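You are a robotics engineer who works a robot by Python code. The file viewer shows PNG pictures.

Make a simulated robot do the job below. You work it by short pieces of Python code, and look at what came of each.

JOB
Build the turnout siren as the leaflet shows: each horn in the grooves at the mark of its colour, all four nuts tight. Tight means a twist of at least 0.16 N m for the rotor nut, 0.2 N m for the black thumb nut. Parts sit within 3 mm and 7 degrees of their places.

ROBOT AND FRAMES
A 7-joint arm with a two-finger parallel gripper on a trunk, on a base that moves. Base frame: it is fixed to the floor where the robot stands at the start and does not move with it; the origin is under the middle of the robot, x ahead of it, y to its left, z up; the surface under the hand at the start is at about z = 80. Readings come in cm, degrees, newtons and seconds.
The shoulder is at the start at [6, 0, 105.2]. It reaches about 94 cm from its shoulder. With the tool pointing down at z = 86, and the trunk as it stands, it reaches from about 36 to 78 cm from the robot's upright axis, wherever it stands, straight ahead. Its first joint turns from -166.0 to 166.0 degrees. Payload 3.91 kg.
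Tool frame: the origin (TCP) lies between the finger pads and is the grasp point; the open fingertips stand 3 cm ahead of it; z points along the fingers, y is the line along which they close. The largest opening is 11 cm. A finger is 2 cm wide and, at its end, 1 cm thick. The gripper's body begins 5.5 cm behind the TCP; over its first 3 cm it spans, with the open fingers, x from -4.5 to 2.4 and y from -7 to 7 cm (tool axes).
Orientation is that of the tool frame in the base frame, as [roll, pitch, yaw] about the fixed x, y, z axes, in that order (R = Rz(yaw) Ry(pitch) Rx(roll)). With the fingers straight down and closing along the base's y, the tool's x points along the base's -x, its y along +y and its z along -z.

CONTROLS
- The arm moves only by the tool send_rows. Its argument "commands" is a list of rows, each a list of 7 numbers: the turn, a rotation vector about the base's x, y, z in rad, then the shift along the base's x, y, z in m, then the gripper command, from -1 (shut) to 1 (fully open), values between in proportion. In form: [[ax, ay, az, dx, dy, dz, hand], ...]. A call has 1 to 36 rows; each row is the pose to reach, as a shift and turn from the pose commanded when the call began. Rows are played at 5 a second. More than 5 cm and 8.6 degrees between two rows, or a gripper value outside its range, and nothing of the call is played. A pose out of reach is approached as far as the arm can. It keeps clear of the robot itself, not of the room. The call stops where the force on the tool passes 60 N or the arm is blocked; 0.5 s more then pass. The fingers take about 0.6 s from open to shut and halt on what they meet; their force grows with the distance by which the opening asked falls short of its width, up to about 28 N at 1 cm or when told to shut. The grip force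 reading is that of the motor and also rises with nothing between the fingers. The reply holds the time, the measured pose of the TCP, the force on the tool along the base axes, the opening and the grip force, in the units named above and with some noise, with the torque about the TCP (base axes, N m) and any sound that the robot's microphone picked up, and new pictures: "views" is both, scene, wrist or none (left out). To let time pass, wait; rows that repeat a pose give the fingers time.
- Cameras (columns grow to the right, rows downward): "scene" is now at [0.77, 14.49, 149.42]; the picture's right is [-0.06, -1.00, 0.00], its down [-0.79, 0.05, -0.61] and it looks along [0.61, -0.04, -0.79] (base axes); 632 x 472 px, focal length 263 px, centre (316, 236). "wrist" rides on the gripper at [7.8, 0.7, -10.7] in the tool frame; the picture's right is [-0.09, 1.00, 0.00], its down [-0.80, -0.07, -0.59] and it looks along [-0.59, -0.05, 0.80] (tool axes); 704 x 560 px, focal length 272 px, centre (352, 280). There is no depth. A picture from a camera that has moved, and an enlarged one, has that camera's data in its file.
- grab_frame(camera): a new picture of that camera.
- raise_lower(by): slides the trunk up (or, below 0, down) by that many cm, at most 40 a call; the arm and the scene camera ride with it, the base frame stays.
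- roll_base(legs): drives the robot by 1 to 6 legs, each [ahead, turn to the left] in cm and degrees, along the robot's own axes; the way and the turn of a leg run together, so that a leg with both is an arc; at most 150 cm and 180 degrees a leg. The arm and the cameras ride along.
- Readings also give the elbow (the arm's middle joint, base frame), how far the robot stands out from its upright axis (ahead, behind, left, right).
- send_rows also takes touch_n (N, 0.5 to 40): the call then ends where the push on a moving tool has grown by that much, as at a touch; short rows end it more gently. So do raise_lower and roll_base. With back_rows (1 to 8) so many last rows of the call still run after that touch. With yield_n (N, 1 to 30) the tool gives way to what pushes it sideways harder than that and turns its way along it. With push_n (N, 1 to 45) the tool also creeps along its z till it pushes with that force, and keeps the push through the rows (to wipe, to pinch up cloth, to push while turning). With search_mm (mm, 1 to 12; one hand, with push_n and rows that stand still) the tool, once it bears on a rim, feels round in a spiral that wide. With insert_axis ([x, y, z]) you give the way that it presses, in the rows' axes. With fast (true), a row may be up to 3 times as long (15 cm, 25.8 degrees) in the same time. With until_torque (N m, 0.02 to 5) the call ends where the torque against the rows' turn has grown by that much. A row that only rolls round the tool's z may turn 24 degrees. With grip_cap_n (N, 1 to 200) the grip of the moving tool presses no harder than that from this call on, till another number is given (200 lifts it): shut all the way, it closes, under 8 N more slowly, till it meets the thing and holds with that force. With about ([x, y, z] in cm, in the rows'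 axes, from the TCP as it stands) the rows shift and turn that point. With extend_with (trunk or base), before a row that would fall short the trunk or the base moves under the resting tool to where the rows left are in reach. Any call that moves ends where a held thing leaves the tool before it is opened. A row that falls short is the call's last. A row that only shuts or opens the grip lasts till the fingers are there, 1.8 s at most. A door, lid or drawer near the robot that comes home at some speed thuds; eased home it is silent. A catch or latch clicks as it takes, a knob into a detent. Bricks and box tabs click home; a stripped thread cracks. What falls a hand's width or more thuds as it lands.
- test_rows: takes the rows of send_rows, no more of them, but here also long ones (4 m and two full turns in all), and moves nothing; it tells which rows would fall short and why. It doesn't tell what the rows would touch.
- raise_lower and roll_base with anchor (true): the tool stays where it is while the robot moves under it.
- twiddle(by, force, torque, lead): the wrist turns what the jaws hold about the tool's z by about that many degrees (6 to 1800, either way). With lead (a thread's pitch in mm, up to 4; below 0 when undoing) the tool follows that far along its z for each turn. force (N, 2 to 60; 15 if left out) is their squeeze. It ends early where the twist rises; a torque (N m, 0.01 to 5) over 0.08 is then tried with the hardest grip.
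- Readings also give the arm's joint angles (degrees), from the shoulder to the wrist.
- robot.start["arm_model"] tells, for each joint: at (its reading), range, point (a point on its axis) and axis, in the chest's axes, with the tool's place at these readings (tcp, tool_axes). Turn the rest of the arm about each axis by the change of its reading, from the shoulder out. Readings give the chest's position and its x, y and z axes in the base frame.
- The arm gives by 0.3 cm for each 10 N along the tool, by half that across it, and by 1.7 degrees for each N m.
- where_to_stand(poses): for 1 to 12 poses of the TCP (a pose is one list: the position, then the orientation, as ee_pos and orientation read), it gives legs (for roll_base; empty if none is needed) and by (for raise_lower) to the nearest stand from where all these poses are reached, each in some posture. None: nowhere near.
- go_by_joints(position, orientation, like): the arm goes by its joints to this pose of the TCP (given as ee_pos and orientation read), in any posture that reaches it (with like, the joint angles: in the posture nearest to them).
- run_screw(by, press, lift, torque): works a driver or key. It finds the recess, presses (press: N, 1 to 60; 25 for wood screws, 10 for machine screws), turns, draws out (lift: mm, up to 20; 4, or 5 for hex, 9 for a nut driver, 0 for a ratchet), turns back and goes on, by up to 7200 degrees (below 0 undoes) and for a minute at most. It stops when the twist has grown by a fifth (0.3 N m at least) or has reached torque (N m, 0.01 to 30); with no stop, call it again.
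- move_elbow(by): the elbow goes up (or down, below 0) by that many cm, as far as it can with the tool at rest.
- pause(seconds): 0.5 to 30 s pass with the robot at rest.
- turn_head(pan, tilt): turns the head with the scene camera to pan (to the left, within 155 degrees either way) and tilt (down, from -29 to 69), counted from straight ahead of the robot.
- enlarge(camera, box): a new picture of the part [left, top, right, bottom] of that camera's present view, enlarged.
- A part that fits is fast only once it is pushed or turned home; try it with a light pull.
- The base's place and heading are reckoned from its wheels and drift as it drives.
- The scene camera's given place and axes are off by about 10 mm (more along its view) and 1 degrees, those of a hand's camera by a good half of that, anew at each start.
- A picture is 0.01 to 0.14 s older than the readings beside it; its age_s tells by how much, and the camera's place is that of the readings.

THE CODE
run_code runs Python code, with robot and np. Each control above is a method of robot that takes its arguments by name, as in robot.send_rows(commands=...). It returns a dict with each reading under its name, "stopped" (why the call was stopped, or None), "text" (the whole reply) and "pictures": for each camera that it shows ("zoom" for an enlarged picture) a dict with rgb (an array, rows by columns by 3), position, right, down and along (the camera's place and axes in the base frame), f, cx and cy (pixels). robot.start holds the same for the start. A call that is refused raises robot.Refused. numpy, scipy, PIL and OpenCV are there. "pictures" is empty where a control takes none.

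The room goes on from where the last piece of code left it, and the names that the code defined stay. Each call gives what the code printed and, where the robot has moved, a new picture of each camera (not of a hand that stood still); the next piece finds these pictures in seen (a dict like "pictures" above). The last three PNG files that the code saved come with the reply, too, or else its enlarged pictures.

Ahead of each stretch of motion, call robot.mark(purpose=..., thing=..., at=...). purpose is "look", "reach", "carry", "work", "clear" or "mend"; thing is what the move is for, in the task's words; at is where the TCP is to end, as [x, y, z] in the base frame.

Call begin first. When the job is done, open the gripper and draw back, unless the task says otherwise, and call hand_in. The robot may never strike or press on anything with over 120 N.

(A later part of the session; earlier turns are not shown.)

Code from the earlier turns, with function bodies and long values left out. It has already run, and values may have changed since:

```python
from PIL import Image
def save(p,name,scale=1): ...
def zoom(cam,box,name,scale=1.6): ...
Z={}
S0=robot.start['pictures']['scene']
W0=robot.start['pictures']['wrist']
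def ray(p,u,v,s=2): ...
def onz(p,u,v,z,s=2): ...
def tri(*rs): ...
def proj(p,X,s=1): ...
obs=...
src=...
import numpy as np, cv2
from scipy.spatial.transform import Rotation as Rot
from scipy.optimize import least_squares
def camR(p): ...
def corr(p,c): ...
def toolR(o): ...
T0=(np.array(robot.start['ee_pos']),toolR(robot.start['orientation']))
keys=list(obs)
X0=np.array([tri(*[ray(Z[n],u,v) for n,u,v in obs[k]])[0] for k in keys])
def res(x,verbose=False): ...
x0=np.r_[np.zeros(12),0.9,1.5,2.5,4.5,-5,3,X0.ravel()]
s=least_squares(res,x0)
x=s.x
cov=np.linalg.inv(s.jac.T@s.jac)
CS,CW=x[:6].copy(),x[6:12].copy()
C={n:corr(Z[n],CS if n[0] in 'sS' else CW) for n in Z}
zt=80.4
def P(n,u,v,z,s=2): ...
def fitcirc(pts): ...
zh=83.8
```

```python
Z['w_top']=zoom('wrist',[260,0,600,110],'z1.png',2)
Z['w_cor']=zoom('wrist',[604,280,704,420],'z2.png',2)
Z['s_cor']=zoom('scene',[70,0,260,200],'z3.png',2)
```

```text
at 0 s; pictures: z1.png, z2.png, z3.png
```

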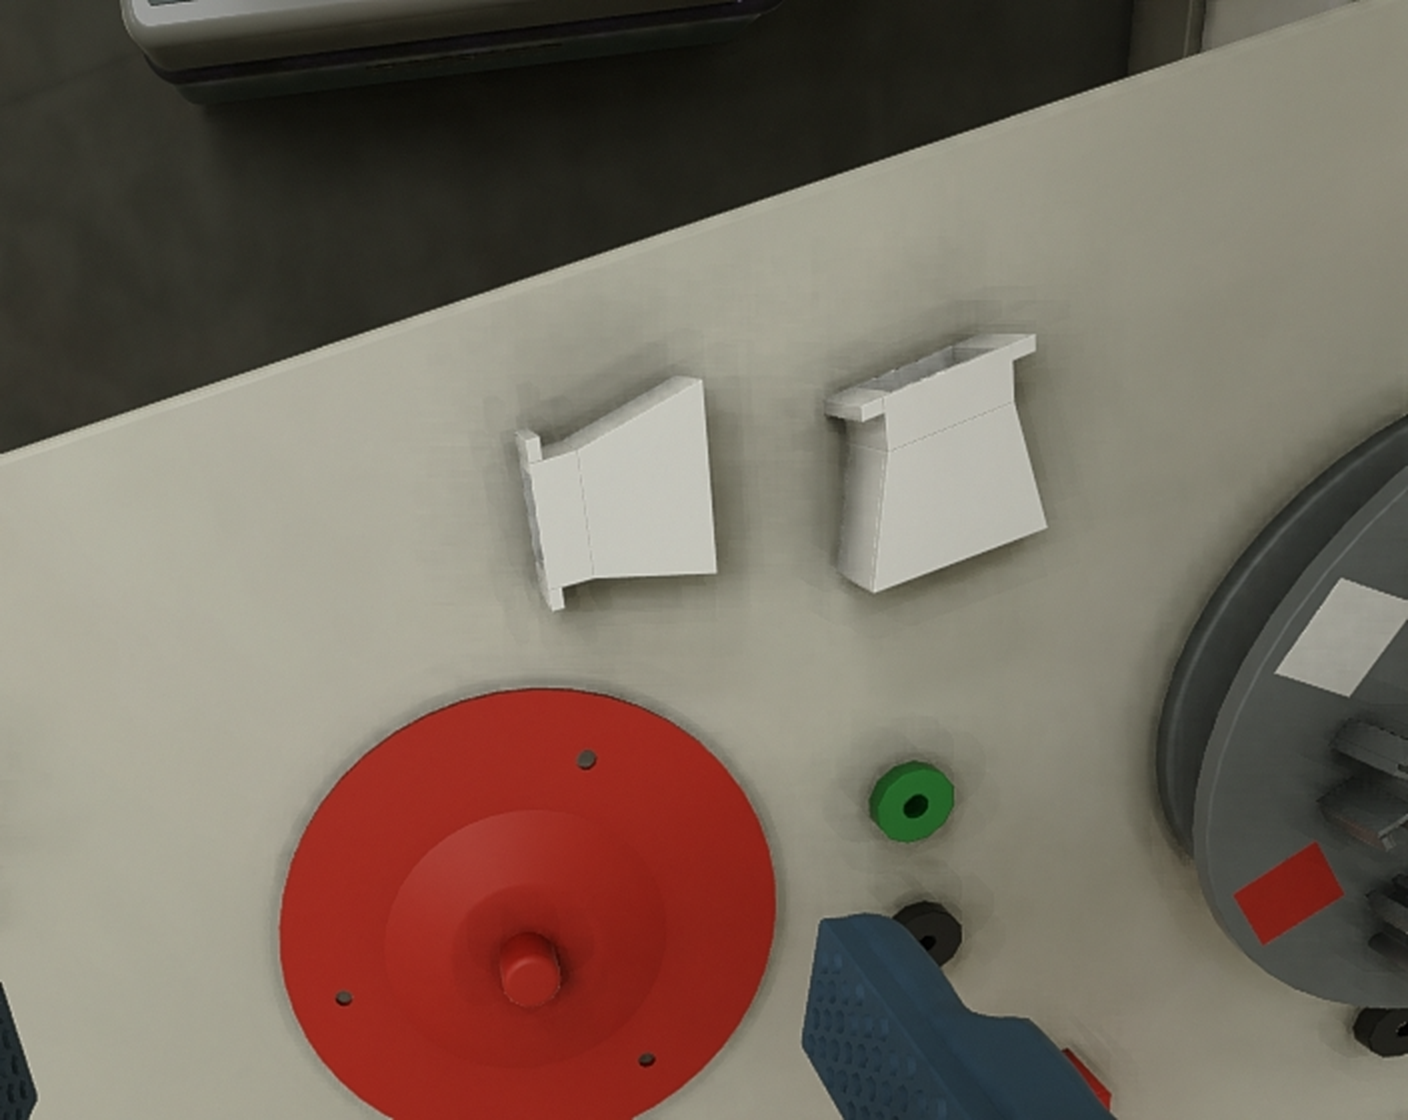

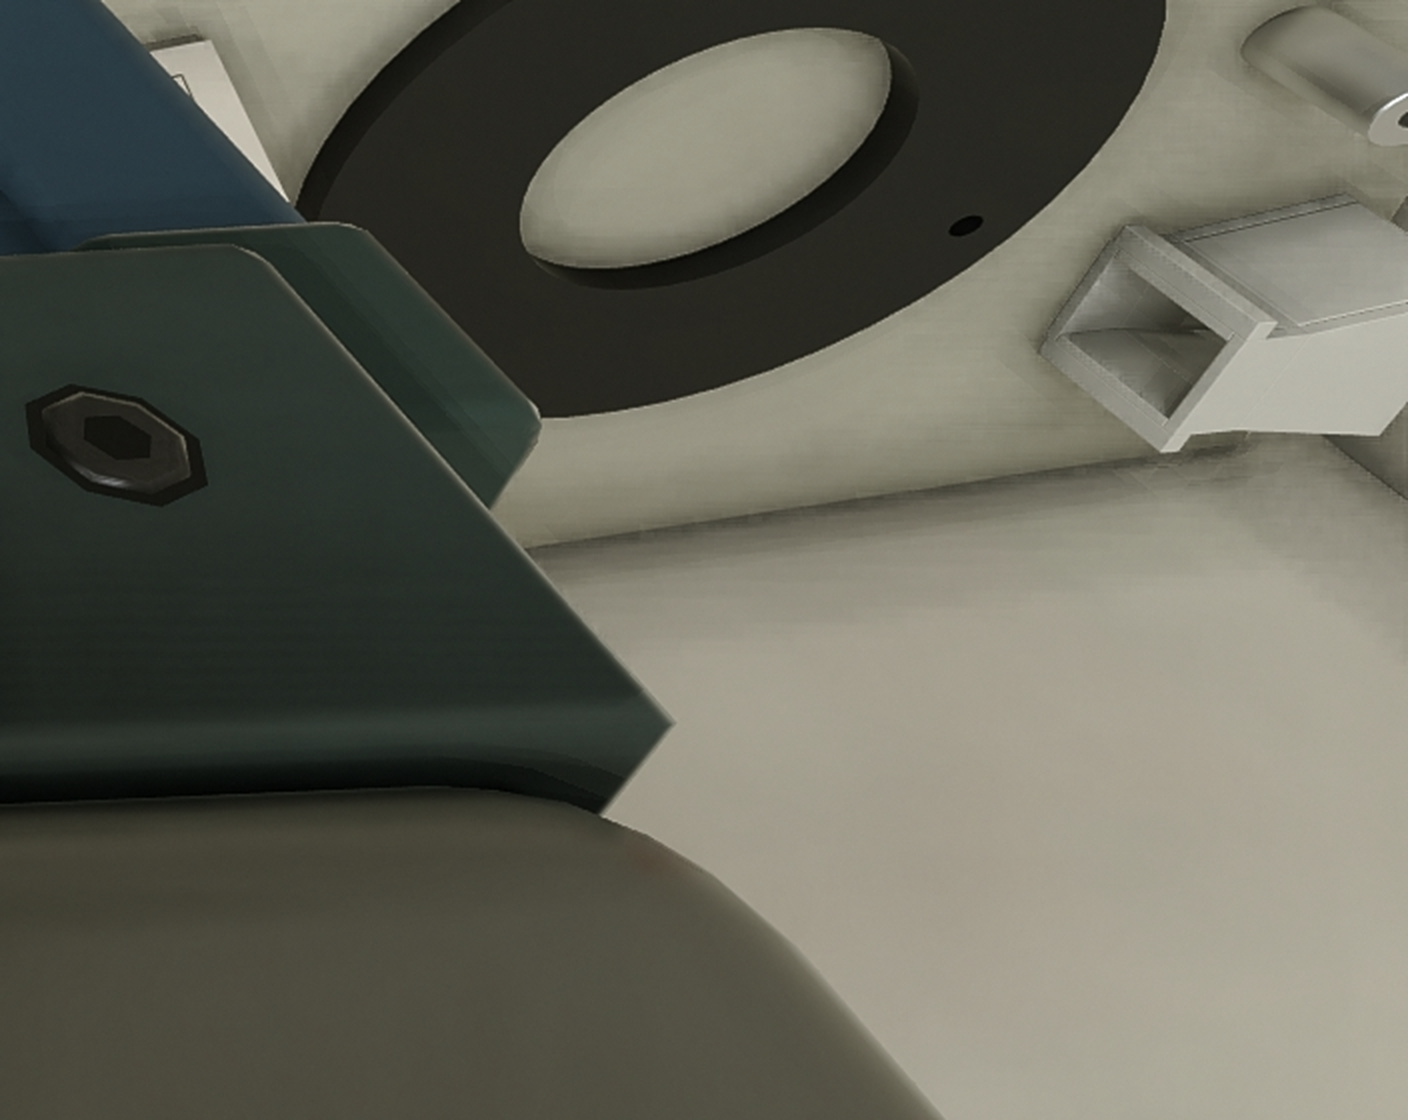

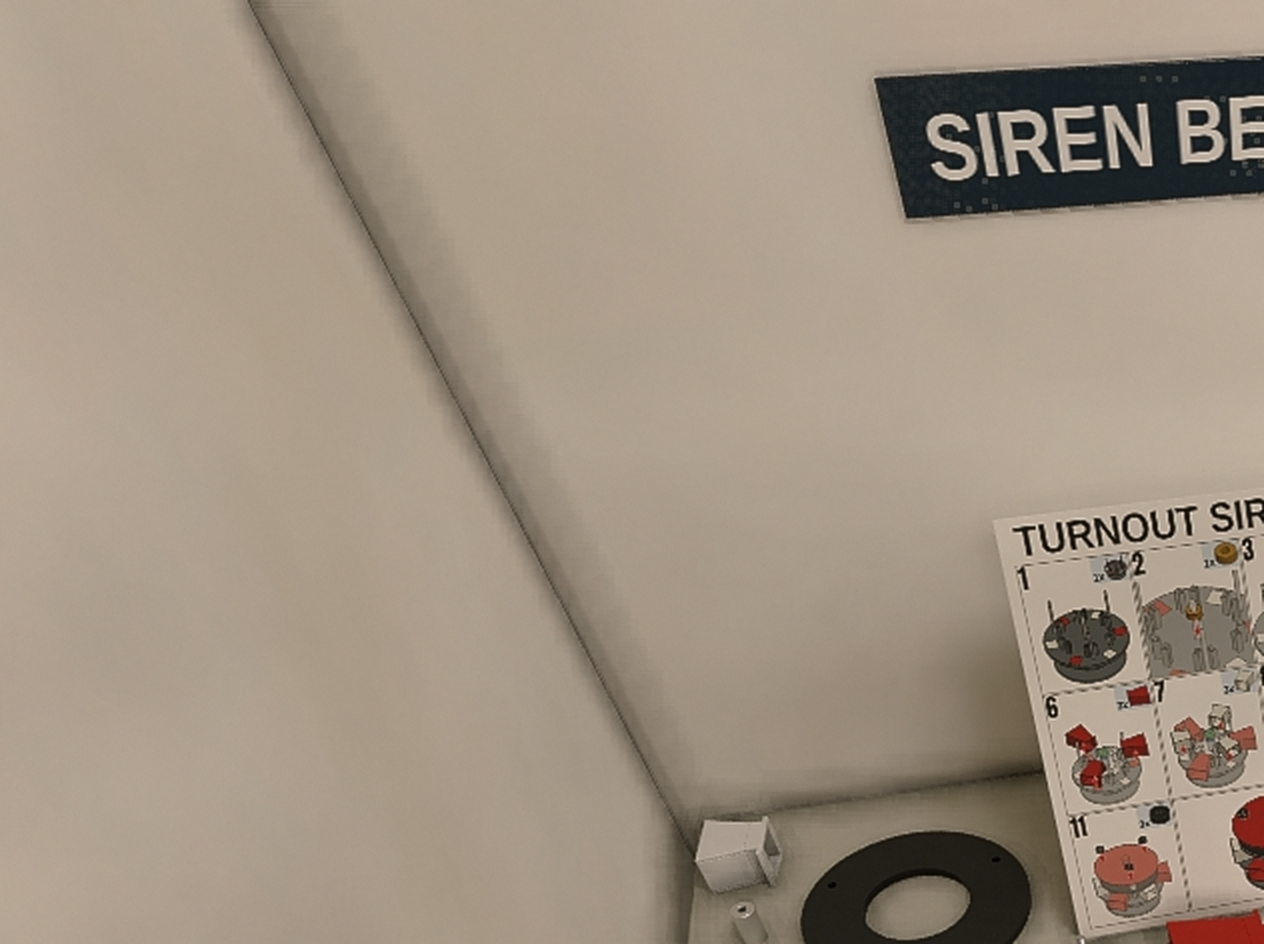

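```python
C={n:corr(Z[n],CS if n[0] in 'sS' else CW) for n in Z}
a=np.radians(10); RT=np.array([[np.cos(a),-np.sin(a),0],[np.sin(a),np.cos(a),0],[0,0,1]])
uv=lambda p:RT.T@np.array(p,float)
def hb(n,u,v):
    o,d=ray(C[n],u,v); return o[:2],d[:2]/np.linalg.norm(d[:2])
o1,d1=hb('s_cor',250,3);o1b,d1b=hb('s_cor',690,850);o2,d2=hb('w_cor',1405,497);_,d2b=hb('w_cor',1330,440)
print(d1,d1b,d2,d2b)
t=np.linalg.solve(np.c_[d1b,-d2],o2-o1); c=o1+t[0]*d1b; print('corner',c,uv([*c,0]))
print('skirting foot',uv(P('w_top',1128,60,0)),uv(P('w_top',1132,5,0)),'scene',uv(P('s_floor',343,900,0)),uv(P('s_floor',328,600,0)))
print('back edge',uv(P('w_cor',530,548,80.4)),uv(P('w_cor',1150,457,80.4)))
for z in (3,10,20,30): print('base front',z,P('w_top',205,105,z),P('w_top',720,40,z),P('w_top',160,68,z),P('w_top',125,20,z))
def ori(R): return Rot.from_matrix(R).as_euler('xyz',degrees=True)
def Rdown(yaw,tilt=0):
    # yaw: heading of the tool's -x (0: camera toward the robot). tilt>0: body leans to the camera's side
    R0=np.diag([-1.,1,-1])
    return Rot.from_euler('z',yaw,degrees=True).as_matrix()@Rot.from_euler('y',-tilt,degrees=True).as_matrix()@R0
print(Rdown(0,20))
for tl in (0,20,35):
    R=Rdown(94.6,tl); p=np.array([83.9,56.5,81.5])-3*R[:,2]
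    print(tl,robot.where_to_stand(poses=[[*p,*ori(R)]])['text'])
```

```text
[0.87 0.49] [0.87 0.49] [0.59 0.81] [0.59 0.81]
corner [90.46 63.02] [100.03  46.35   0.  ]
skirting foot [36.47 46.26  0.  ] [33.33 46.19  0.  ] scene [ 6.88 45.64  0.  ] [40.92 45.51  0.  ]
back edge [99.62 26.81 80.4 ] [99.67 42.07 80.4 ]
base front 3 [ 24.56 -19.59   3.  ] [24.39 19.66  3.  ] [ 22.21 -22.64   3.  ] [ 19.42 -24.73   3.  ]
base front 10 [ 25.47 -18.82  10.  ] [25.31 18.11 10.  ] [ 23.26 -21.69  10.  ] [ 20.63 -23.65  10.  ]
base front 20 [ 26.77 -17.71  20.  ] [26.62 15.9  20.  ] [ 24.76 -20.32  20.  ] [ 22.37 -22.1   20.  ]
base front 30 [ 28.07 -16.6   30.  ] [27.94 13.69 30.  ] [ 26.26 -18.95  30.  ] [ 24.1  -20.56  30.  ]
[[-0.94  0.    0.34]
 [ 0.    1.    0.  ]
 [-0.34  0.   -0.94]]
0 legs: [[0.0, 21.8], [40.39, 0.0], [0.0, -6.8]]
by: -20.0
20 legs: [[0.0, 21.8], [40.39, 0.0], [0.0, -6.8]]
by: -20.0
35 legs: [[0.0, 26.6], [33.54, 0.0], [0.0, -26.6]]
by: -20.0
at 0 s; pictures: scene, wrist
```

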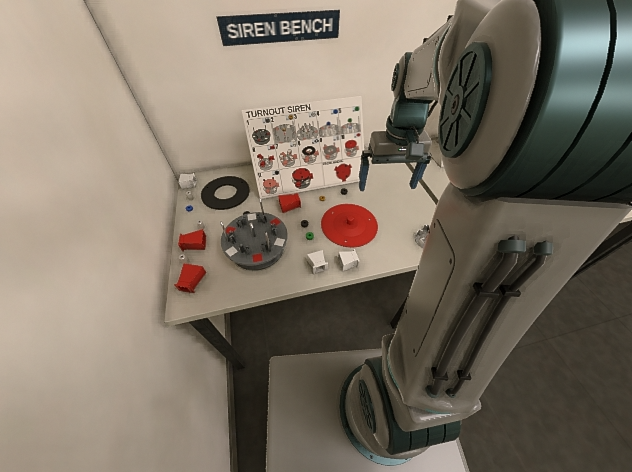

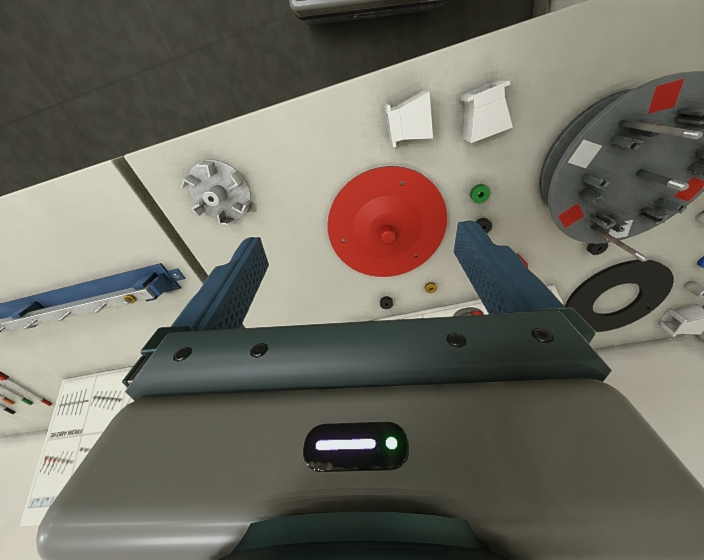

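```python
p0=np.array(robot.start['ee_pos']);R0=toolR(robot.start['orientation'])
def row(p,R,g,p0,R0):
    return [*Rot.from_matrix(R@R0.T).as_rotvec(),*((np.array(p)-p0)/100),g]
def trystand(ur,vr,items):
    for nm,(u,v,z),yaw,tl in items:
        R=Rdown(yaw-10,tl); p=np.array([u-ur,v-vr,z])-3*R[:,2]
        mid=Rdown((yaw-10)/2,tl/2)
        rows=[row((p0+p+[0,0,10])/2,mid,1,p0,R0),row(p+[0,0,10],R,1,p0,R0),row(p,R,1,p0,R0)]
        print(nm,'::',robot.test_rows(commands=[[float(x) for x in r] for r in rows])['text'].replace('\n',' | '))
items=[('blue',(78.6,39.6,80.6),100,0),('W1',(46.5,1.4,81.5),15,0),('W2',(43.8,-6.5,81.5),99,0),('nearslot',(46.5,18.1,87.5),10,0),('rodA',(49.5,14.3,90.6),10,0),('rodAnut',(49.5,14.3,94),10,0),('W3',(92.4,41.5,81.5),94.6,8),('sp1',(84.2,39.3,81.5),100,0),('R3',(50,37,81.5),-13,0)]
trystand(9,11,items);print();trystand(17,11,items)
r=robot.grab_frame(camera='wrist');print(r.keys(),r['text'],{k:v for k,v in r['pictures']['wrist'].items() if k!='rgb'})
```

```text
blue :: every row is in reach
W1 :: every row is in reach
W2 :: every row is in reach
nearslot :: every row is in reach
rodA :: every row is in reach
rodAnut :: every row is in reach
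W3 :: would fall short: row 2, 3 (row 2: the arm is stretched; short by 11.0 cm and 17.0 degrees; no clear posture reaches the last pose from here; it does with the base 20.0 cm ahead and 0.0 to the left; with extend_with the robot looks for a place from which the rows are in reach)
sp1 :: would fall short: row 2, 3 (row 2: the arm is stretched; short by 2.8 cm and 5.0 degrees; no clear posture reaches the last pose from here; it does with the base 10.0 cm ahead and 0.0 to the left; it does with the tool turned by [0.0, -30.0, 0.0] degrees about the base axes; with extend_with the robot looks for a place from which the rows are in reach)
R3 :: every row is in reach

blue :: every row is in reach
W1 :: would fall short: row 2, 3 (row 2: joint 4 at its end (1 is at the shoulder); short by 1.0 cm and 0.0 degrees; the last pose is in reach with the trunk moved by -15.0 cm; with extend_with the robot looks for a place from which the rows are in reach)
W2 :: would fall short: row 3 (row 3: joint 4 at its end (1 is at the shoulder); short by 7.0 cm and 0.0 degrees; the last pose is in reach with the trunk moved by -10.0 cm; with extend_with the robot looks for a place from which the rows are in reach)
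nearslot :: would fall short: row 3 (row 3: joint 4 at its end (1 is at the shoulder); short by 8.0 cm and 0.0 degrees; the last pose is in reach with the trunk moved by -10.0 cm; with extend_with the robot looks for a place from which the rows are in reach)
rodA :: every row is in reach
rodAnut :: every row is in reach
W3 :: would fall short: row 2, 3 (row 2: the arm is stretched; short by 2.0 cm and 3.0 degrees; no clear posture reaches the last pose from here; it does with the base 10.0 cm ahead and 0.0 to the left; it does with the tool turned by [-3.0, -30.0, -4.0] degrees about the base axes; with extend_with the robot looks for a place from which the rows are in reach)
sp1 :: every row is in reach
R3 :: every row is in reach
dict_keys(['stopped', 'text', 'taken', 'pictures']) taken {'position': array([ 39.89,  -5.89, 121.19]), 'right': array([ 0.09,  1.  , -0.  ]), 'down': array([ 0.8 , -0.07,  0.59]), 'along': array([ 0.59, -0.05, -0.8 ]), 'f': 272.0, 'cx': 352.0, 'cy': 280.0, 'age_s': 0.04}
at 0 s; pictures: scene, wrist
```

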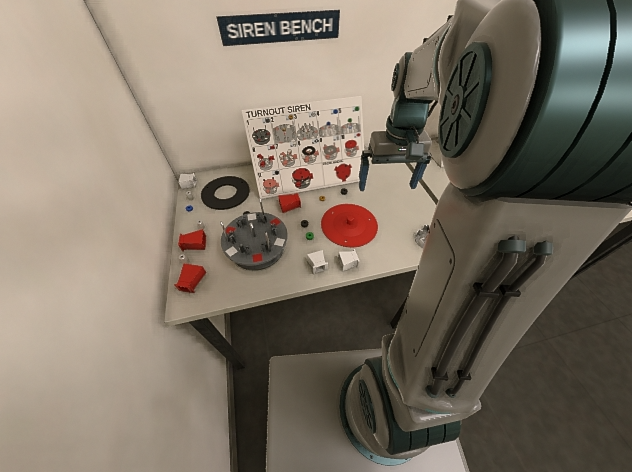

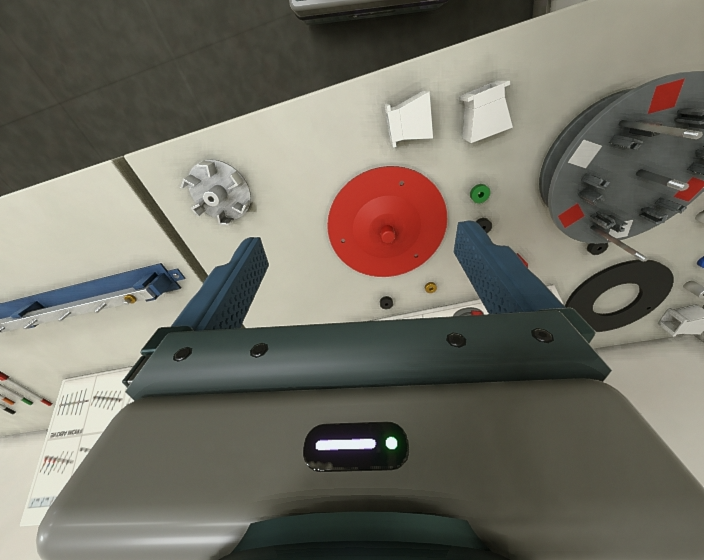

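```python
LAST={}
def note(r,show=True):
    global LAST
    LAST=r
    if show:
        print('t',r.get('time'),'stopped:',r['stopped'],'pos',r['ee_pos'],'ori',r['orientation'],'F',r['wrist_force'],'T',r['wrist_torque'],'open',r['opening'],'ff',r['finger_force'])
        known=('time','ee_pos','orientation','wrist_force','wrist_torque','opening','finger_force','elbow','trunk travel','robot x','stands out','chest','head pan','joint angles')
        for l in r['text'].split('\n'):
            if not l.startswith(known): print('   >',l)
    return r
robot.mark(purpose='reach',thing='the stand at the siren bench, for the brass washer',at=[47.5,-6.9,110.5])
r=robot.roll_base(legs=[[0,60.7],[14.2,0],[0,-50.7]],anchor=True); note(r); print(r['text'])
```

```text
t 19.2 stopped: None pos [47.57, -6.31, 110.5] ori [-179.9, 0.0, -179.6] F [0.0, 0.4, -0.1] T [0.0, 0.04, 0.0] open 11.01 ff 0.1
time: 19.2
ee_pos: [47.57, -6.31, 110.5]
orientation: [-179.9, 0.0, -179.6]
wrist_force: [0.0, 0.4, -0.1]
wrist_torque: [0.0, 0.04, 0.0]
opening: 11.01
finger_force: 0.1
joint angles: [18.0, 4.9, -22.6, 111.2, 1.9, 64.4, -31.8]
elbow: [19.2, 10.99, 142.79]
trunk travel left (down, up): [-49.7, 11.3]
robot x, y, heading: [6.64, 12.51, 9.7]
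stands out: [42.5, 25.9, 25.8, 32.4]
chest position: [6.89, 12.34, 105.22]
chest axes: [[0.9851, 0.1722, -0.0001], [-0.1722, 0.9851, 0.0], [0.0001, 0.0, 1.0]]
head pan, tilt: [-3.5, 52.1]
at 19 s; pictures: scene, wrist
```

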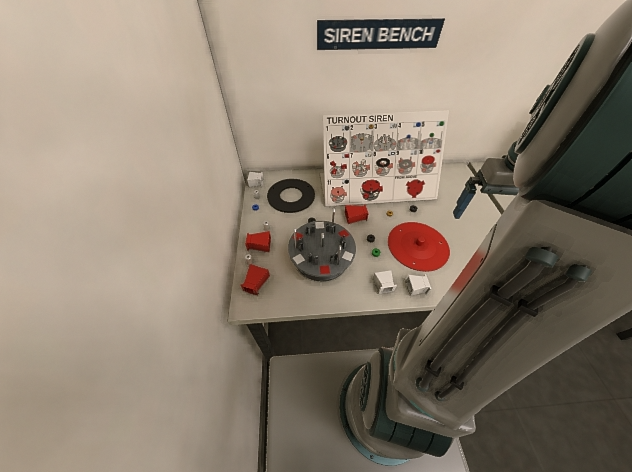

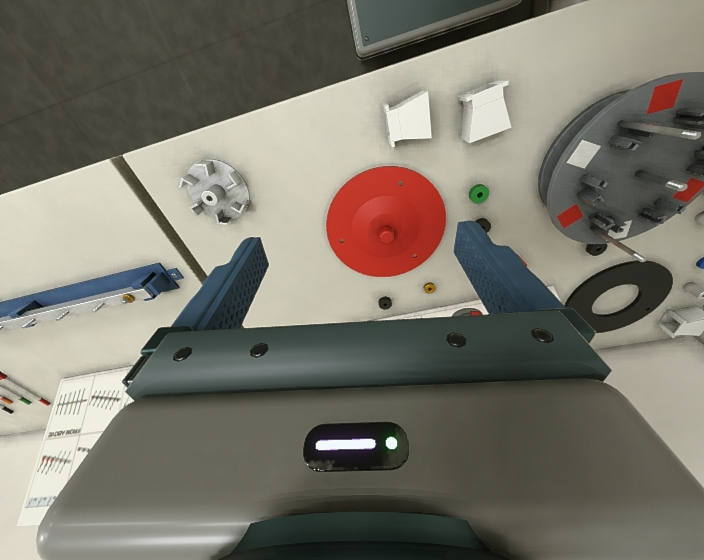

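```python
def pose(r=None):
    r=r or LAST
    return np.array(r['ee_pos'],float),toolR(r['orientation'])
p,R=pose(); w=seen['wrist']
print('cam in tool',R.T@(w['position']-p),np.round(R.T@camR(w),4).tolist())
print({k:np.round(v,4).tolist() for k,v in seen['scene'].items() if k!='rgb'})
print({k:np.round(v,4).tolist() for k,v in LAST['pictures']['scene'].items() if k!='rgb'})
Z['S1']=seen['scene'];Z['W1']=seen['wrist']
Z['s1_base']=zoom('scene',[275,205,370,283],'z1.png',2)
Z['s1_left']=zoom('scene',[232,165,332,240],'z2.png',2)
Z['s1_left2']=zoom('scene',[225,215,325,300],'z4.png',2)
Z['s1_mid']=zoom('scene',[340,198,460,298],'z3.png',2)
Z['w1_base']=zoom('wrist',[525,60,704,270],'tmp.png',1)
Z['w1_lid']=zoom('wrist',[320,155,515,320],'tmp.png',1)
Z['w1_wh']=zoom('wrist',[375,60,525,170],'tmp.png',1)
Z['w1_rotor']=zoom('wrist',[160,140,280,240],'tmp.png',1)
import os; os.remove('tmp.png'); os.remove('z4.png')
```

```text
cam in tool [  7.74   0.74 -10.65] [[-0.0902, -0.8025, -0.5898], [0.9959, -0.072, -0.0543], [0.0011, -0.5923, 0.8057]]
{'position': [5.12, 26.79, 149.42], 'right': [0.111, -0.9938, 0.0], 'down': [-0.7847, -0.0877, -0.6136], 'along': [0.6098, 0.0681, -0.7896], 'f': 263.1, 'cx': 316.0, 'cy': 236.0, 'age_s': 0.044}
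{'position': [5.12, 26.79, 149.42], 'right': [0.111, -0.9938, 0.0], 'down': [-0.7847, -0.0877, -0.6136], 'along': [0.6098, 0.0681, -0.7896], 'f': 263.1, 'cx': 316.0, 'cy': 236.0, 'age_s': 0.044}
at 19 s; pictures: z1.png, z2.png, z3.png
```

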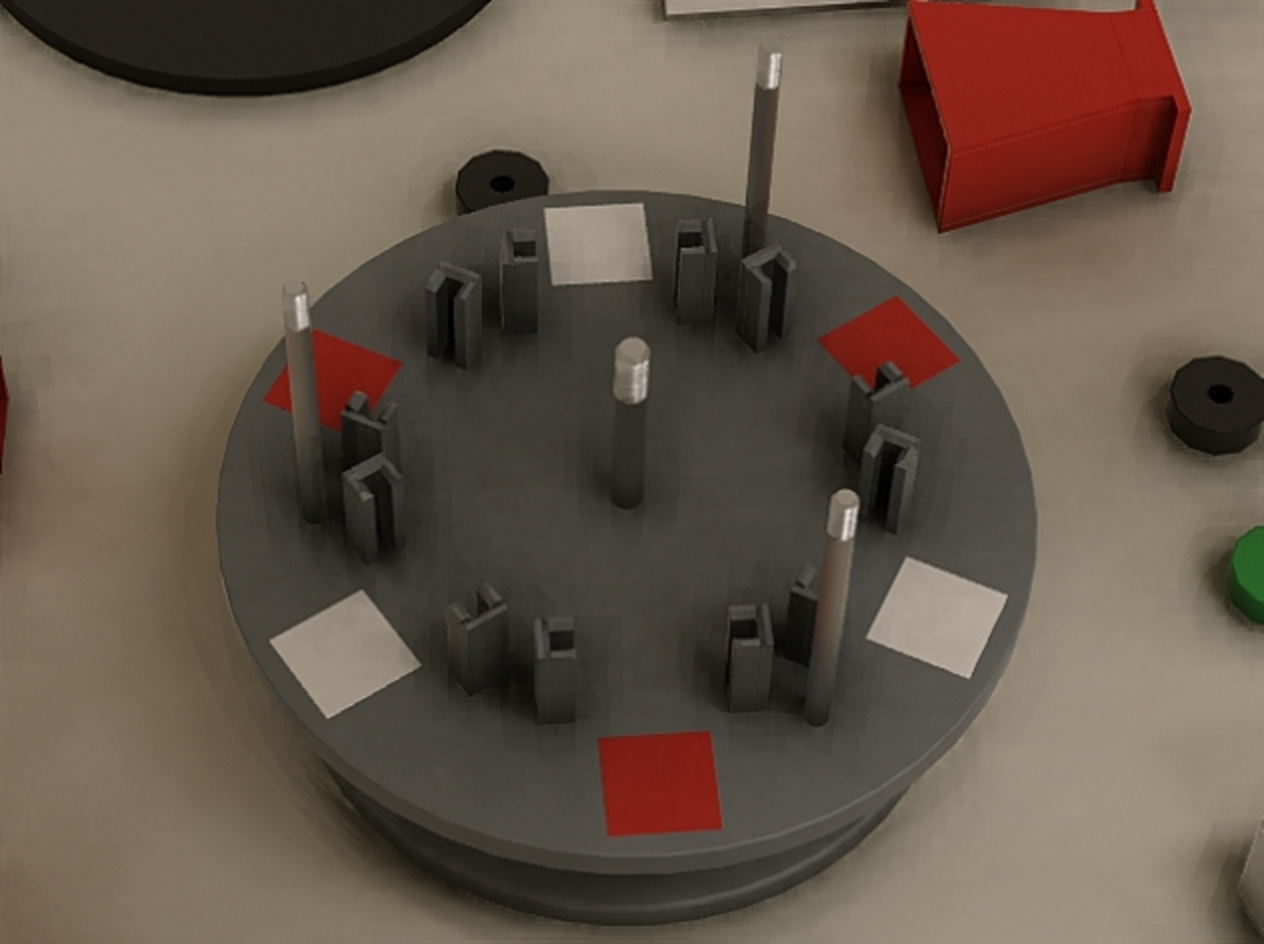

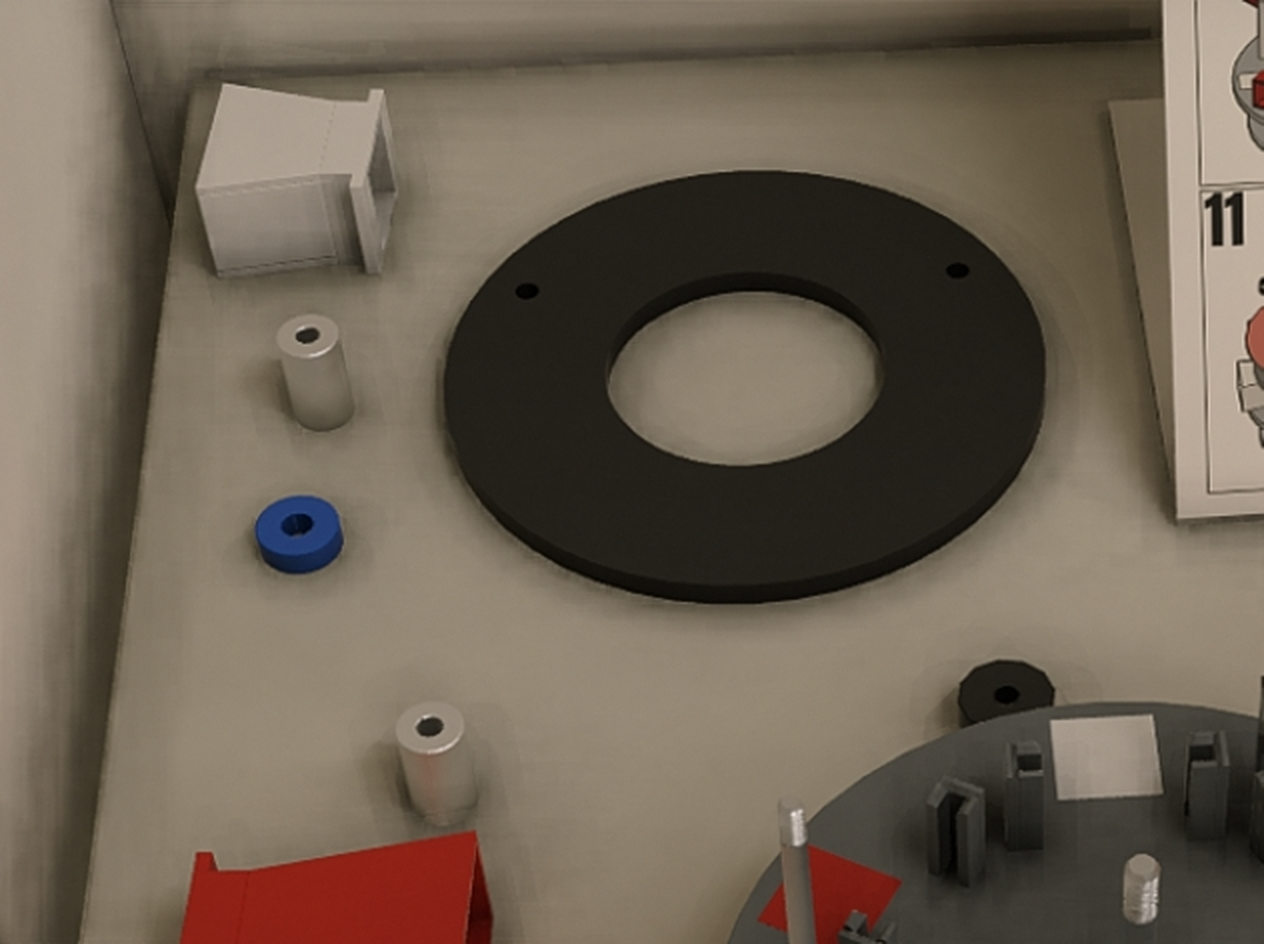

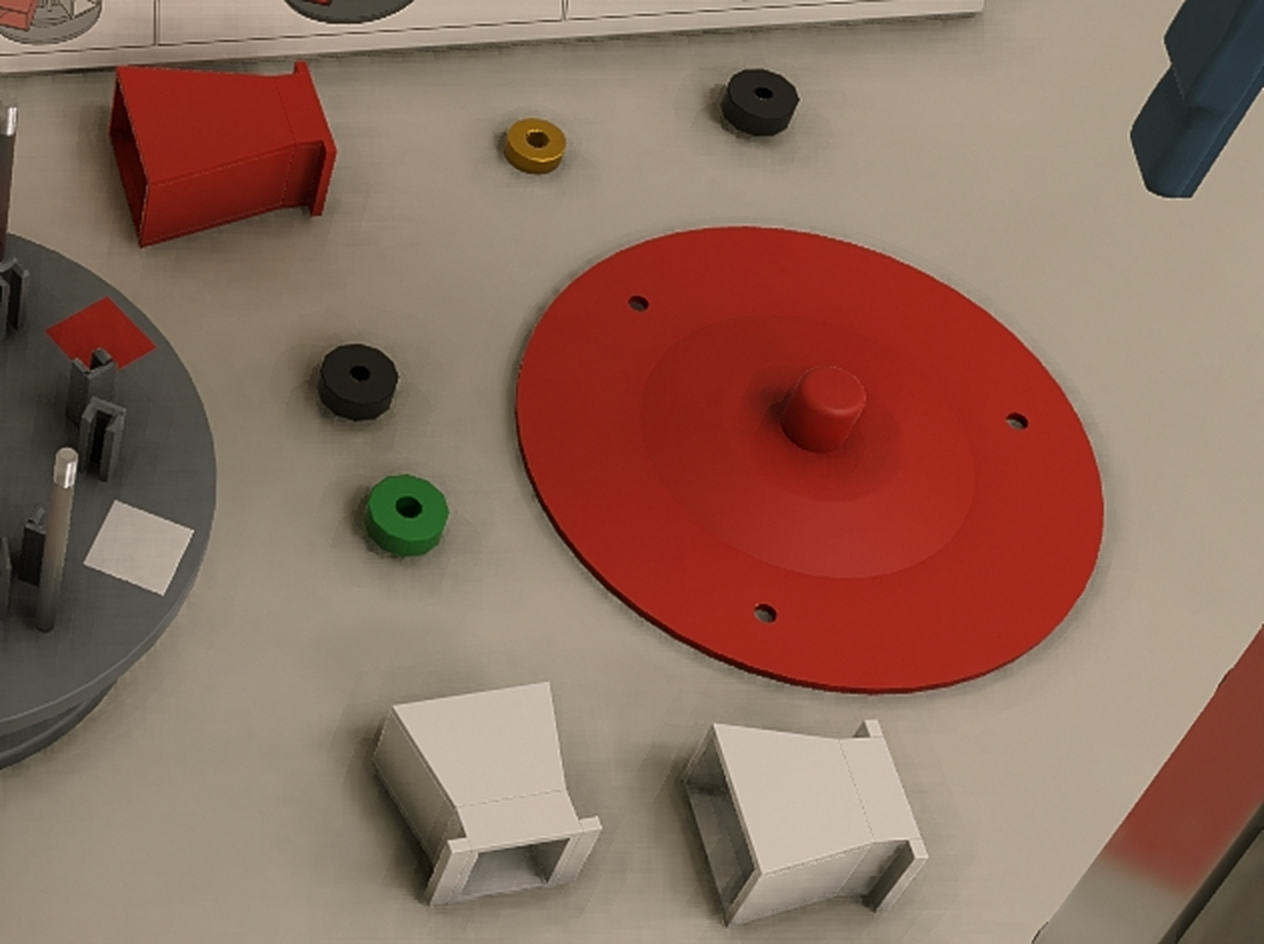

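```python
src2=r'''
from scipy.ndimage import gaussian_filter
def circ(c,r,n=36,a0=0,a1=360,R=None):
    t=np.radians(np.linspace(a0,a1,n,endpoint=False)+ (a1-a0)/n/2)
    P=np.stack([r*np.cos(t),r*np.sin(t),0*t],1);T=np.stack([-np.sin(t),np.cos(t),0*t],1)
    if R is not None: P=P@R.T;T=T@R.T
    return P+np.array(c),T
def seg(a,b,n=6,m=0.12):
    a=np.array(a,float);b=np.array(b,float);t=np.linspace(m,1-m,n)[:,None]
    return a+(b-a)*t,np.tile((b-a)/np.linalg.norm(b-a),(n,1))
def cat(L): return np.vstack([l[0] for l in L]),np.vstack([l[1] for l in L])
def Rz(d): return Rot.from_euler('z',d,degrees=True).as_matrix()
def place(PT,c,yaw):
    R=Rz(yaw); return PT[0]@R.T+np.array(c),PT[1]@R.T
def find_edges(pic,cam,PT,L,thr=4.0,gam=1.0):
    P,T=PT
    dep=(P-cam['position'])@cam['along']
    u=proj(cam,P); t=proj(cam,P+0.01*T)-u; t/=np.linalg.norm(t,axis=1)[:,None]+1e-12; n=np.stack([-t[:,1],t[:,0]],1)
    img=pic['rgb'].astype(np.float32)
    if gam!=1: img=(255*(img/255)**gam).astype(np.float32)
    H,W=img.shape[:2]
    s=np.arange(-L-1.5,L+1.51,0.5)
    prof=0
    for k in (-1.5,-0.5,0.5,1.5):
        q=u[:,None,:]+n[:,None,:]*s[None,:,None]+t[:,None,:]*k-0.5
        prof=prof+cv2.remap(img,q[...,0].astype(np.float32),q[...,1].astype(np.float32),cv2.INTER_LINEAR,borderMode=cv2.BORDER_REPLICATE)/4
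    prof=gaussian_filter(prof,(0,1.2,0),mode='nearest')
    g=np.linalg.norm(prof[:,2:]-prof[:,:-2],axis=2); ss=s[1:-1]
    w=g*np.exp(-0.5*(ss/(1.2*L))**2)
    i=np.clip(np.argmax(w[:,1:-1],1)+1,1,len(ss)-2); ar=np.arange(len(P))
    a,b,c=g[ar,i-1],g[ar,i],g[ar,i+1]
    den=a-2*b+c
    off=ss[i]+0.5*np.clip(0.5*(a-c)/np.where(den<-1e-6,den,-1e-6),-1,1)
    ok=(b>thr)&(np.abs(off)<L)&(dep>1)&(u[:,0]>L+2)&(u[:,0]<W-L-2)&(u[:,1]>L+2)&(u[:,1]<H-L-2)
    return u+n*off[:,None],n,ok
def draw(pic,cam,PTs,name,scale=2,pts=None,gam=1.0,crop=None):
    im=pic['rgb']
    if gam!=1: im=(255*(im/255.)**gam).astype(np.uint8)
    im=cv2.resize(im,None,fx=scale,fy=scale,interpolation=cv2.INTER_CUBIC)
    for PT in PTs:
        P=PT[0] if isinstance(PT,tuple) else np.atleast_2d(PT)
        P=P[(P-cam['position'])@cam['along']>1]
        for q in proj(cam,P,scale):
            if np.all(np.abs(q)<5000): cv2.circle(im,(int(round((q[0]-.5)*8)),int(round((q[1]-.5)*8))),10,(0,255,255),-1,cv2.LINE_AA,3)
    if crop: im=im[crop[1]:crop[3],crop[0]:crop[2]]
    Image.fromarray(im).save(name)
def marks(g):
    cx,cy,z,yaw,r1,r2,h=g
    L=[]
    for k in range(6):
        q=[(r1,-h,0),(r2,-h,0),(r2,h,0),(r1,h,0)]
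        L.append(place(cat([seg(q[i],q[(i+1)%4],5) for i in range(4)]),(cx,cy,z),yaw+60*k))
    return cat(L)
def horn_top(L,m,th=1.75,fl=2.25,ft=0.37,tl=1.3):
    # origin: middle of the flange's inner face, on the top; x toward the mouth
    return cat([seg((L,-m,0),(L,m,0),8),seg((tl,th,0),(L,m,0),7),seg((tl,-th,0),(L,-m,0),7),seg((0,-fl,0),(0,fl,0),8)])
'''
exec(src2)
# point fit with both stands first
obs1={
'gold':[('s1_mid',538,139)],'green':[('s1_mid',408,507)],'blk1':[('s1_mid',763,93)],'blk2':[('s1_mid',359,373)],
'lidh1':[('s1_mid',638,302)],'lidh2':[('s1_mid',1016,421)],'lidh3':[('s1_mid',765,613)],
'shaft_top':[('s1_base',632,350)],'rodA_top':[('s1_base',845,499)],'rodB_top':[('s1_base',770,52)],
'redN1':[('s1_base',608,835)],'redN2':[('s1_base',722,829)],'redN3':[('s1_base',710,731)],'redN4':[('s1_base',598,738)],
'wh1':[('s1_base',969,676)],'wh2':[('s1_base',1007,595)],'wh3':[('s1_base',908,558)],'wh4':[('s1_base',867,636)],
'ringh1':[('s1_left',527,290)],'blk3':[('s1_base',502,183)],'w1a':[('s1_mid',393,706)],'w1b':[('s1_mid',549,682)],'w2a':[('s1_mid',715,724)],'w2b':[('s1_mid',761,873)]}
Xk=dict(zip(keys,x[18:].reshape(-1,3)))
def f(d):
    r=[]
    for k,o in obs1.items():
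        for n,u,v in o: r.extend(proj(corr(Z[n],CS),Rz(d[2])@Xk[k]+[d[0],d[1],0],2)-[u,v])
    return np.array(r)
s=least_squares(f,[0,0,0]);print(s.x,np.round(s.fun,1)); D0=s.x.copy()
def w0(P): return np.asarray(P)@Rz(D0[2]).T+[D0[0],D0[1],0]
# leaflet
for (a,b) in [((240.3,110.2),(323.3,113.3)),((361.5,96),(447.3,111))]:
    o,d=ray(corr(S0,CS),*a,1); X,e=tri((w0(o),Rz(D0[2])@d),ray(corr(Z['S1'],CS),*b,1)); print('leaf top',X,uv(X),e)
print('leaf bottom',uv(onz(corr(Z['s1_left'],CS),1178,520,80.4)),uv(onz(corr(Z['s1_mid'],CS),983,14,80.4)),'back',uv(onz(corr(Z['s1_left'],CS),1110,101,80.4)))
```

```text
[-0.08  0.36  0.21] [ 0.1 -0.   0.6 -0.3  0.4  0.3  0.2  0.4 -0.9  0.9 -0.2 -0.5 -0.9 -0.2  1.9  0.6  1.8  1.2  2.1 -2.  -0.1  0.6  0.1 -0.7 -0.8  0.1  0.1  0.4  1.3  1.4  1.
  0.2  0.5 -1.3 -0.6  1.2 -0.1  1.   0.5  0.3 -1.9 -0.6 -2.6 -0.5 -3.5 -1.2 -1.7  0.1]
leaf top [ 85.89  31.27 107.82] [ 90.02  15.88 107.82] [0.35, 0.35]
leaf top [ 99.33  -9.92 104.69] [ 96.1  -27.01 104.69] [0.1, 0.1]
leaf bottom [77.7  15.39 80.4 ] [ 78.42 -26.21  80.4 ] back [96.47 15.77 80.4 ]
at 19 s; pictures: none, as the robot has not moved
```

```python
src3=r'''
from scipy.spatial.transform import Slerp
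CAMT=[]
def cur():
    """tool pose from the wrist camera's given pose"""
    w=robot.grab_frame(camera='wrist')['pictures']['wrist']
    R=camR(w)@RCT.T
    return np.array(w['position'])-R@PCT,R
def gcmd(w): return float(np.clip(2*w/11-1,-1,1))
def plan(p0,R0,g0,wps,step=4.0,ang=7.5,rad=5.0,ease=True):
    P=[np.array(p0,float)]+[np.array(w[0],float) for w in wps]; Rs=[R0]+[w[1] for w in wps]; G=[g0]+[w[2] for w in wps]
    n=len(P); sl=Slerp(np.arange(n),Rot.from_matrix(np.array(Rs)))
    ln=[np.linalg.norm(P[i+1]-P[i]) for i in range(n-1)]
    ts=np.linspace(0,n-1,400*(n-1)+1); Pa=np.array(P)
    X=np.stack([np.interp(ts,np.arange(n),Pa[:,k]) for k in range(3)],1)
    for i in range(1,n-1):
        if min(ln[i-1],ln[i])<1e-3: continue
        rr=wps[i-1][3] if len(wps[i-1])>3 else rad
        a=min(rr/ln[i-1],0.5);b=min(rr/ln[i],0.5)
        if rr<=0: continue
        A=P[i]+(P[i-1]-P[i])*a;B=P[i]+(P[i+1]-P[i])*b
        m=(ts>=i-a)&(ts<=i+b); t=np.where(ts[m]<i,0.5*(ts[m]-(i-a))/a,0.5+0.5*(ts[m]-i)/b)[:,None]
        X[m]=(1-t)**2*A+2*t*(1-t)*P[i]+t**2*B
    Q=sl(ts); da=np.degrees((Q[1:]*Q[:-1].inv()).magnitude()); dp=np.linalg.norm(np.diff(X,axis=0),axis=1)
    S=np.r_[0,np.cumsum(np.maximum(np.maximum(dp/step,da/ang),1e-7))]; tot=S[-1]
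    if ease:
        N=max(3,int(np.ceil(tot+2.2)))
        wv=np.minimum(1,np.minimum((np.arange(N)+1)/2.6,(N-np.arange(N))/3.4))
        while wv.sum()<tot:
            N+=1; wv=np.minimum(1,np.minimum((np.arange(N)+1)/2.6,(N-np.arange(N))/3.4))
    else:
        N=max(1,int(np.ceil(tot))); wv=np.ones(N)
    sk=np.cumsum(wv)/wv.sum()*tot; tk=np.clip(np.interp(sk,S,ts),0,n-1)
    out=[]
    for t in tk:
        p=np.array([np.interp(t,ts,X[:,k]) for k in range(3)])
        out.append((p,sl(t).as_matrix(),float(np.interp(t,np.arange(n),G))))
    return out
GW=11.0
def mkrows(pl,p0,R0): return [[float(v) for v in row(p,R,gcmd(g),p0,R0)] for p,R,g in pl]
def go(wps,step=4.0,ang=7.5,rad=5.0,ease=True,hold=0,test=False,**kw):
    global GW
    p0,R0=cur(); pl=plan(p0,R0,GW,wps,step,ang,rad,ease); pl+=[pl[-1]]*hold
    rows=mkrows(pl,p0,R0)
    if len(rows)>36: raise Exception('rows %d'%len(rows))
    t=robot.test_rows(commands=rows)['text']
    if test or 'every row is in reach' not in t:
        print(len(rows),'rows:',t)
        if test: return None
        raise Exception('not in reach')
    r=robot.send_rows(commands=rows,**kw); GW=wps[-1][2]; note(r)
    w=robot.grab_frame(camera='wrist')['pictures']['wrist']; p,R=pose(r)
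    CAMT.append((R.T@(w['position']-p),R.T@camR(w)))
    p,R=cur(); print('   at',p,'err',p-wps[-1][0],'rot err',np.degrees(Rot.from_matrix(R@wps[-1][1].T).as_rotvec()),'j',r['joint angles'],'rows',len(rows))
    return r
'''
exec(src3)
CAMT.append((T0[1].T@(W0['position']-T0[0]),T0[1].T@camR(W0)))
p,R=pose(); CAMT.append((R.T@(Z['W1']['position']-p),R.T@camR(Z['W1'])))
PCT=np.array([7.78,0.73,-10.69]); RCT=Rot.from_matrix(np.array([c[1] for c in CAMT])).mean().as_matrix()
print(cur())
g=w0([72.47,5.27,81.2]); print(g)
tgt=np.array([g[0],g[1],92.5])
robot.mark(purpose='reach',thing='brass washer',at=[float(g[0]),float(g[1]),83.6])
go([(tgt+[-2,-1,7],Rdown(8),6.0),(tgt,Rdown(10),4.5)])
```

```text
(array([ 47.59,  -6.3 , 110.45]), array([[-1.  , -0.01, -0.  ],
       [-0.01,  1.  , -0.  ],
       [ 0.  , -0.  , -1.  ]]))
[72.37  5.9  81.2 ]
t 22.3 stopped: None pos [72.21, 6.02, 92.48] ori [179.9, -0.2, -169.7] F [1.5, 0.3, -0.2] T [-0.01, 0.01, 0.02] open 4.52 ff 0.1
   > joints allow a turn about the tool's z of: [220.0, -190.0]
   at [72.25  6.05 92.34] err [-0.12  0.15 -0.16] rot err [0.11 0.12 0.36] j [10.1, 44.5, -11.1, 80.9, 9.5, 55.7, -23.8] rows 11
at 22 s; pictures: scene, wrist
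```

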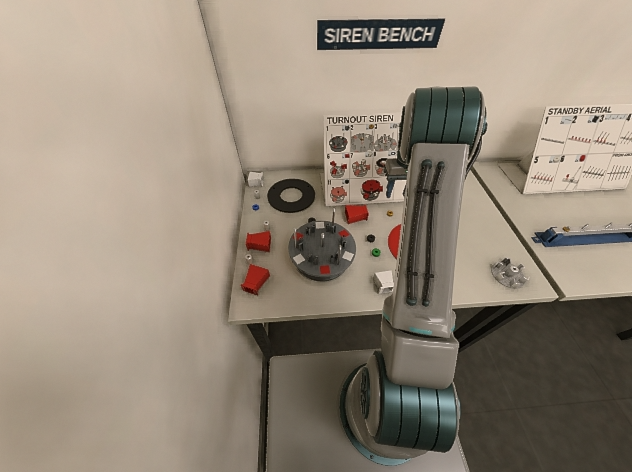

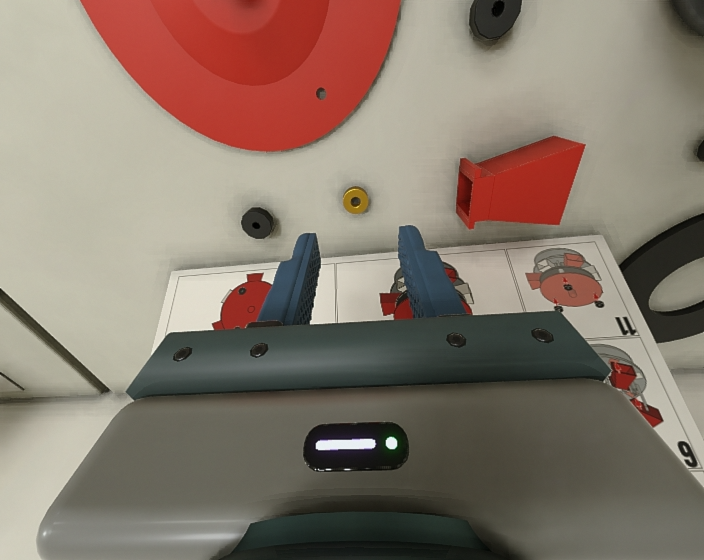

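```python
Z['W2']=seen['wrist'];Z['S2']=seen['scene']
Z['w2_gold']=zoom('wrist',[235,75,435,300],'z1.png',2)
Z['w2_R1']=zoom('wrist',[430,0,704,250],'z2.png',2)
Z['s2_rotor']=zoom('scene',[470,235,550,305],'z3.png',2)
print(CAMT[-1][0],Rot.from_matrix(CAMT[-1][1]@RCT.T).as_rotvec()*57.3)
print({k:np.round(v,4).tolist() for k,v in seen['scene'].items() if k!='rgb'}); print(LAST['text'])
```

```text
[  7.75   0.74 -10.54] [-0.03 -0.1  -0.06]
{'position': [5.1, 26.79, 149.42], 'right': [0.1119, -0.9937, 0.0001], 'down': [-0.7846, -0.0884, -0.6137], 'along': [0.6098, 0.0686, -0.7896], 'f': 263.1, 'cx': 316.0, 'cy': 236.0, 'age_s': 0.02}
time: 22.3
ee_pos: [72.21, 6.02, 92.48]
orientation: [179.9, -0.2, -169.7]
wrist_force: [1.5, 0.3, -0.2]
wrist_torque: [-0.01, 0.01, 0.02]
opening: 4.52
finger_force: 0.1
joint angles: [10.1, 44.5, -11.1, 80.9, 9.5, 55.7, -23.8]
elbow: [42.18, 12.53, 129.68]
joints allow a turn about the tool's z of: [220.0, -190.0]
trunk travel left (down, up): [-49.7, 11.3]
robot x, y, heading: [6.64, 12.51, 9.8]
stands out: [68.9, 25.9, 25.8, 25.8]
chest position: [6.87, 12.34, 105.22]
chest axes: [[0.9849, 0.1731, 0.0], [-0.1731, 0.9849, -0.0001], [0.0, 0.0001, 1.0]]
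head pan, tilt: [-3.5, 52.1]
at 22 s; pictures: z1.png, z2.png, z3.png
```

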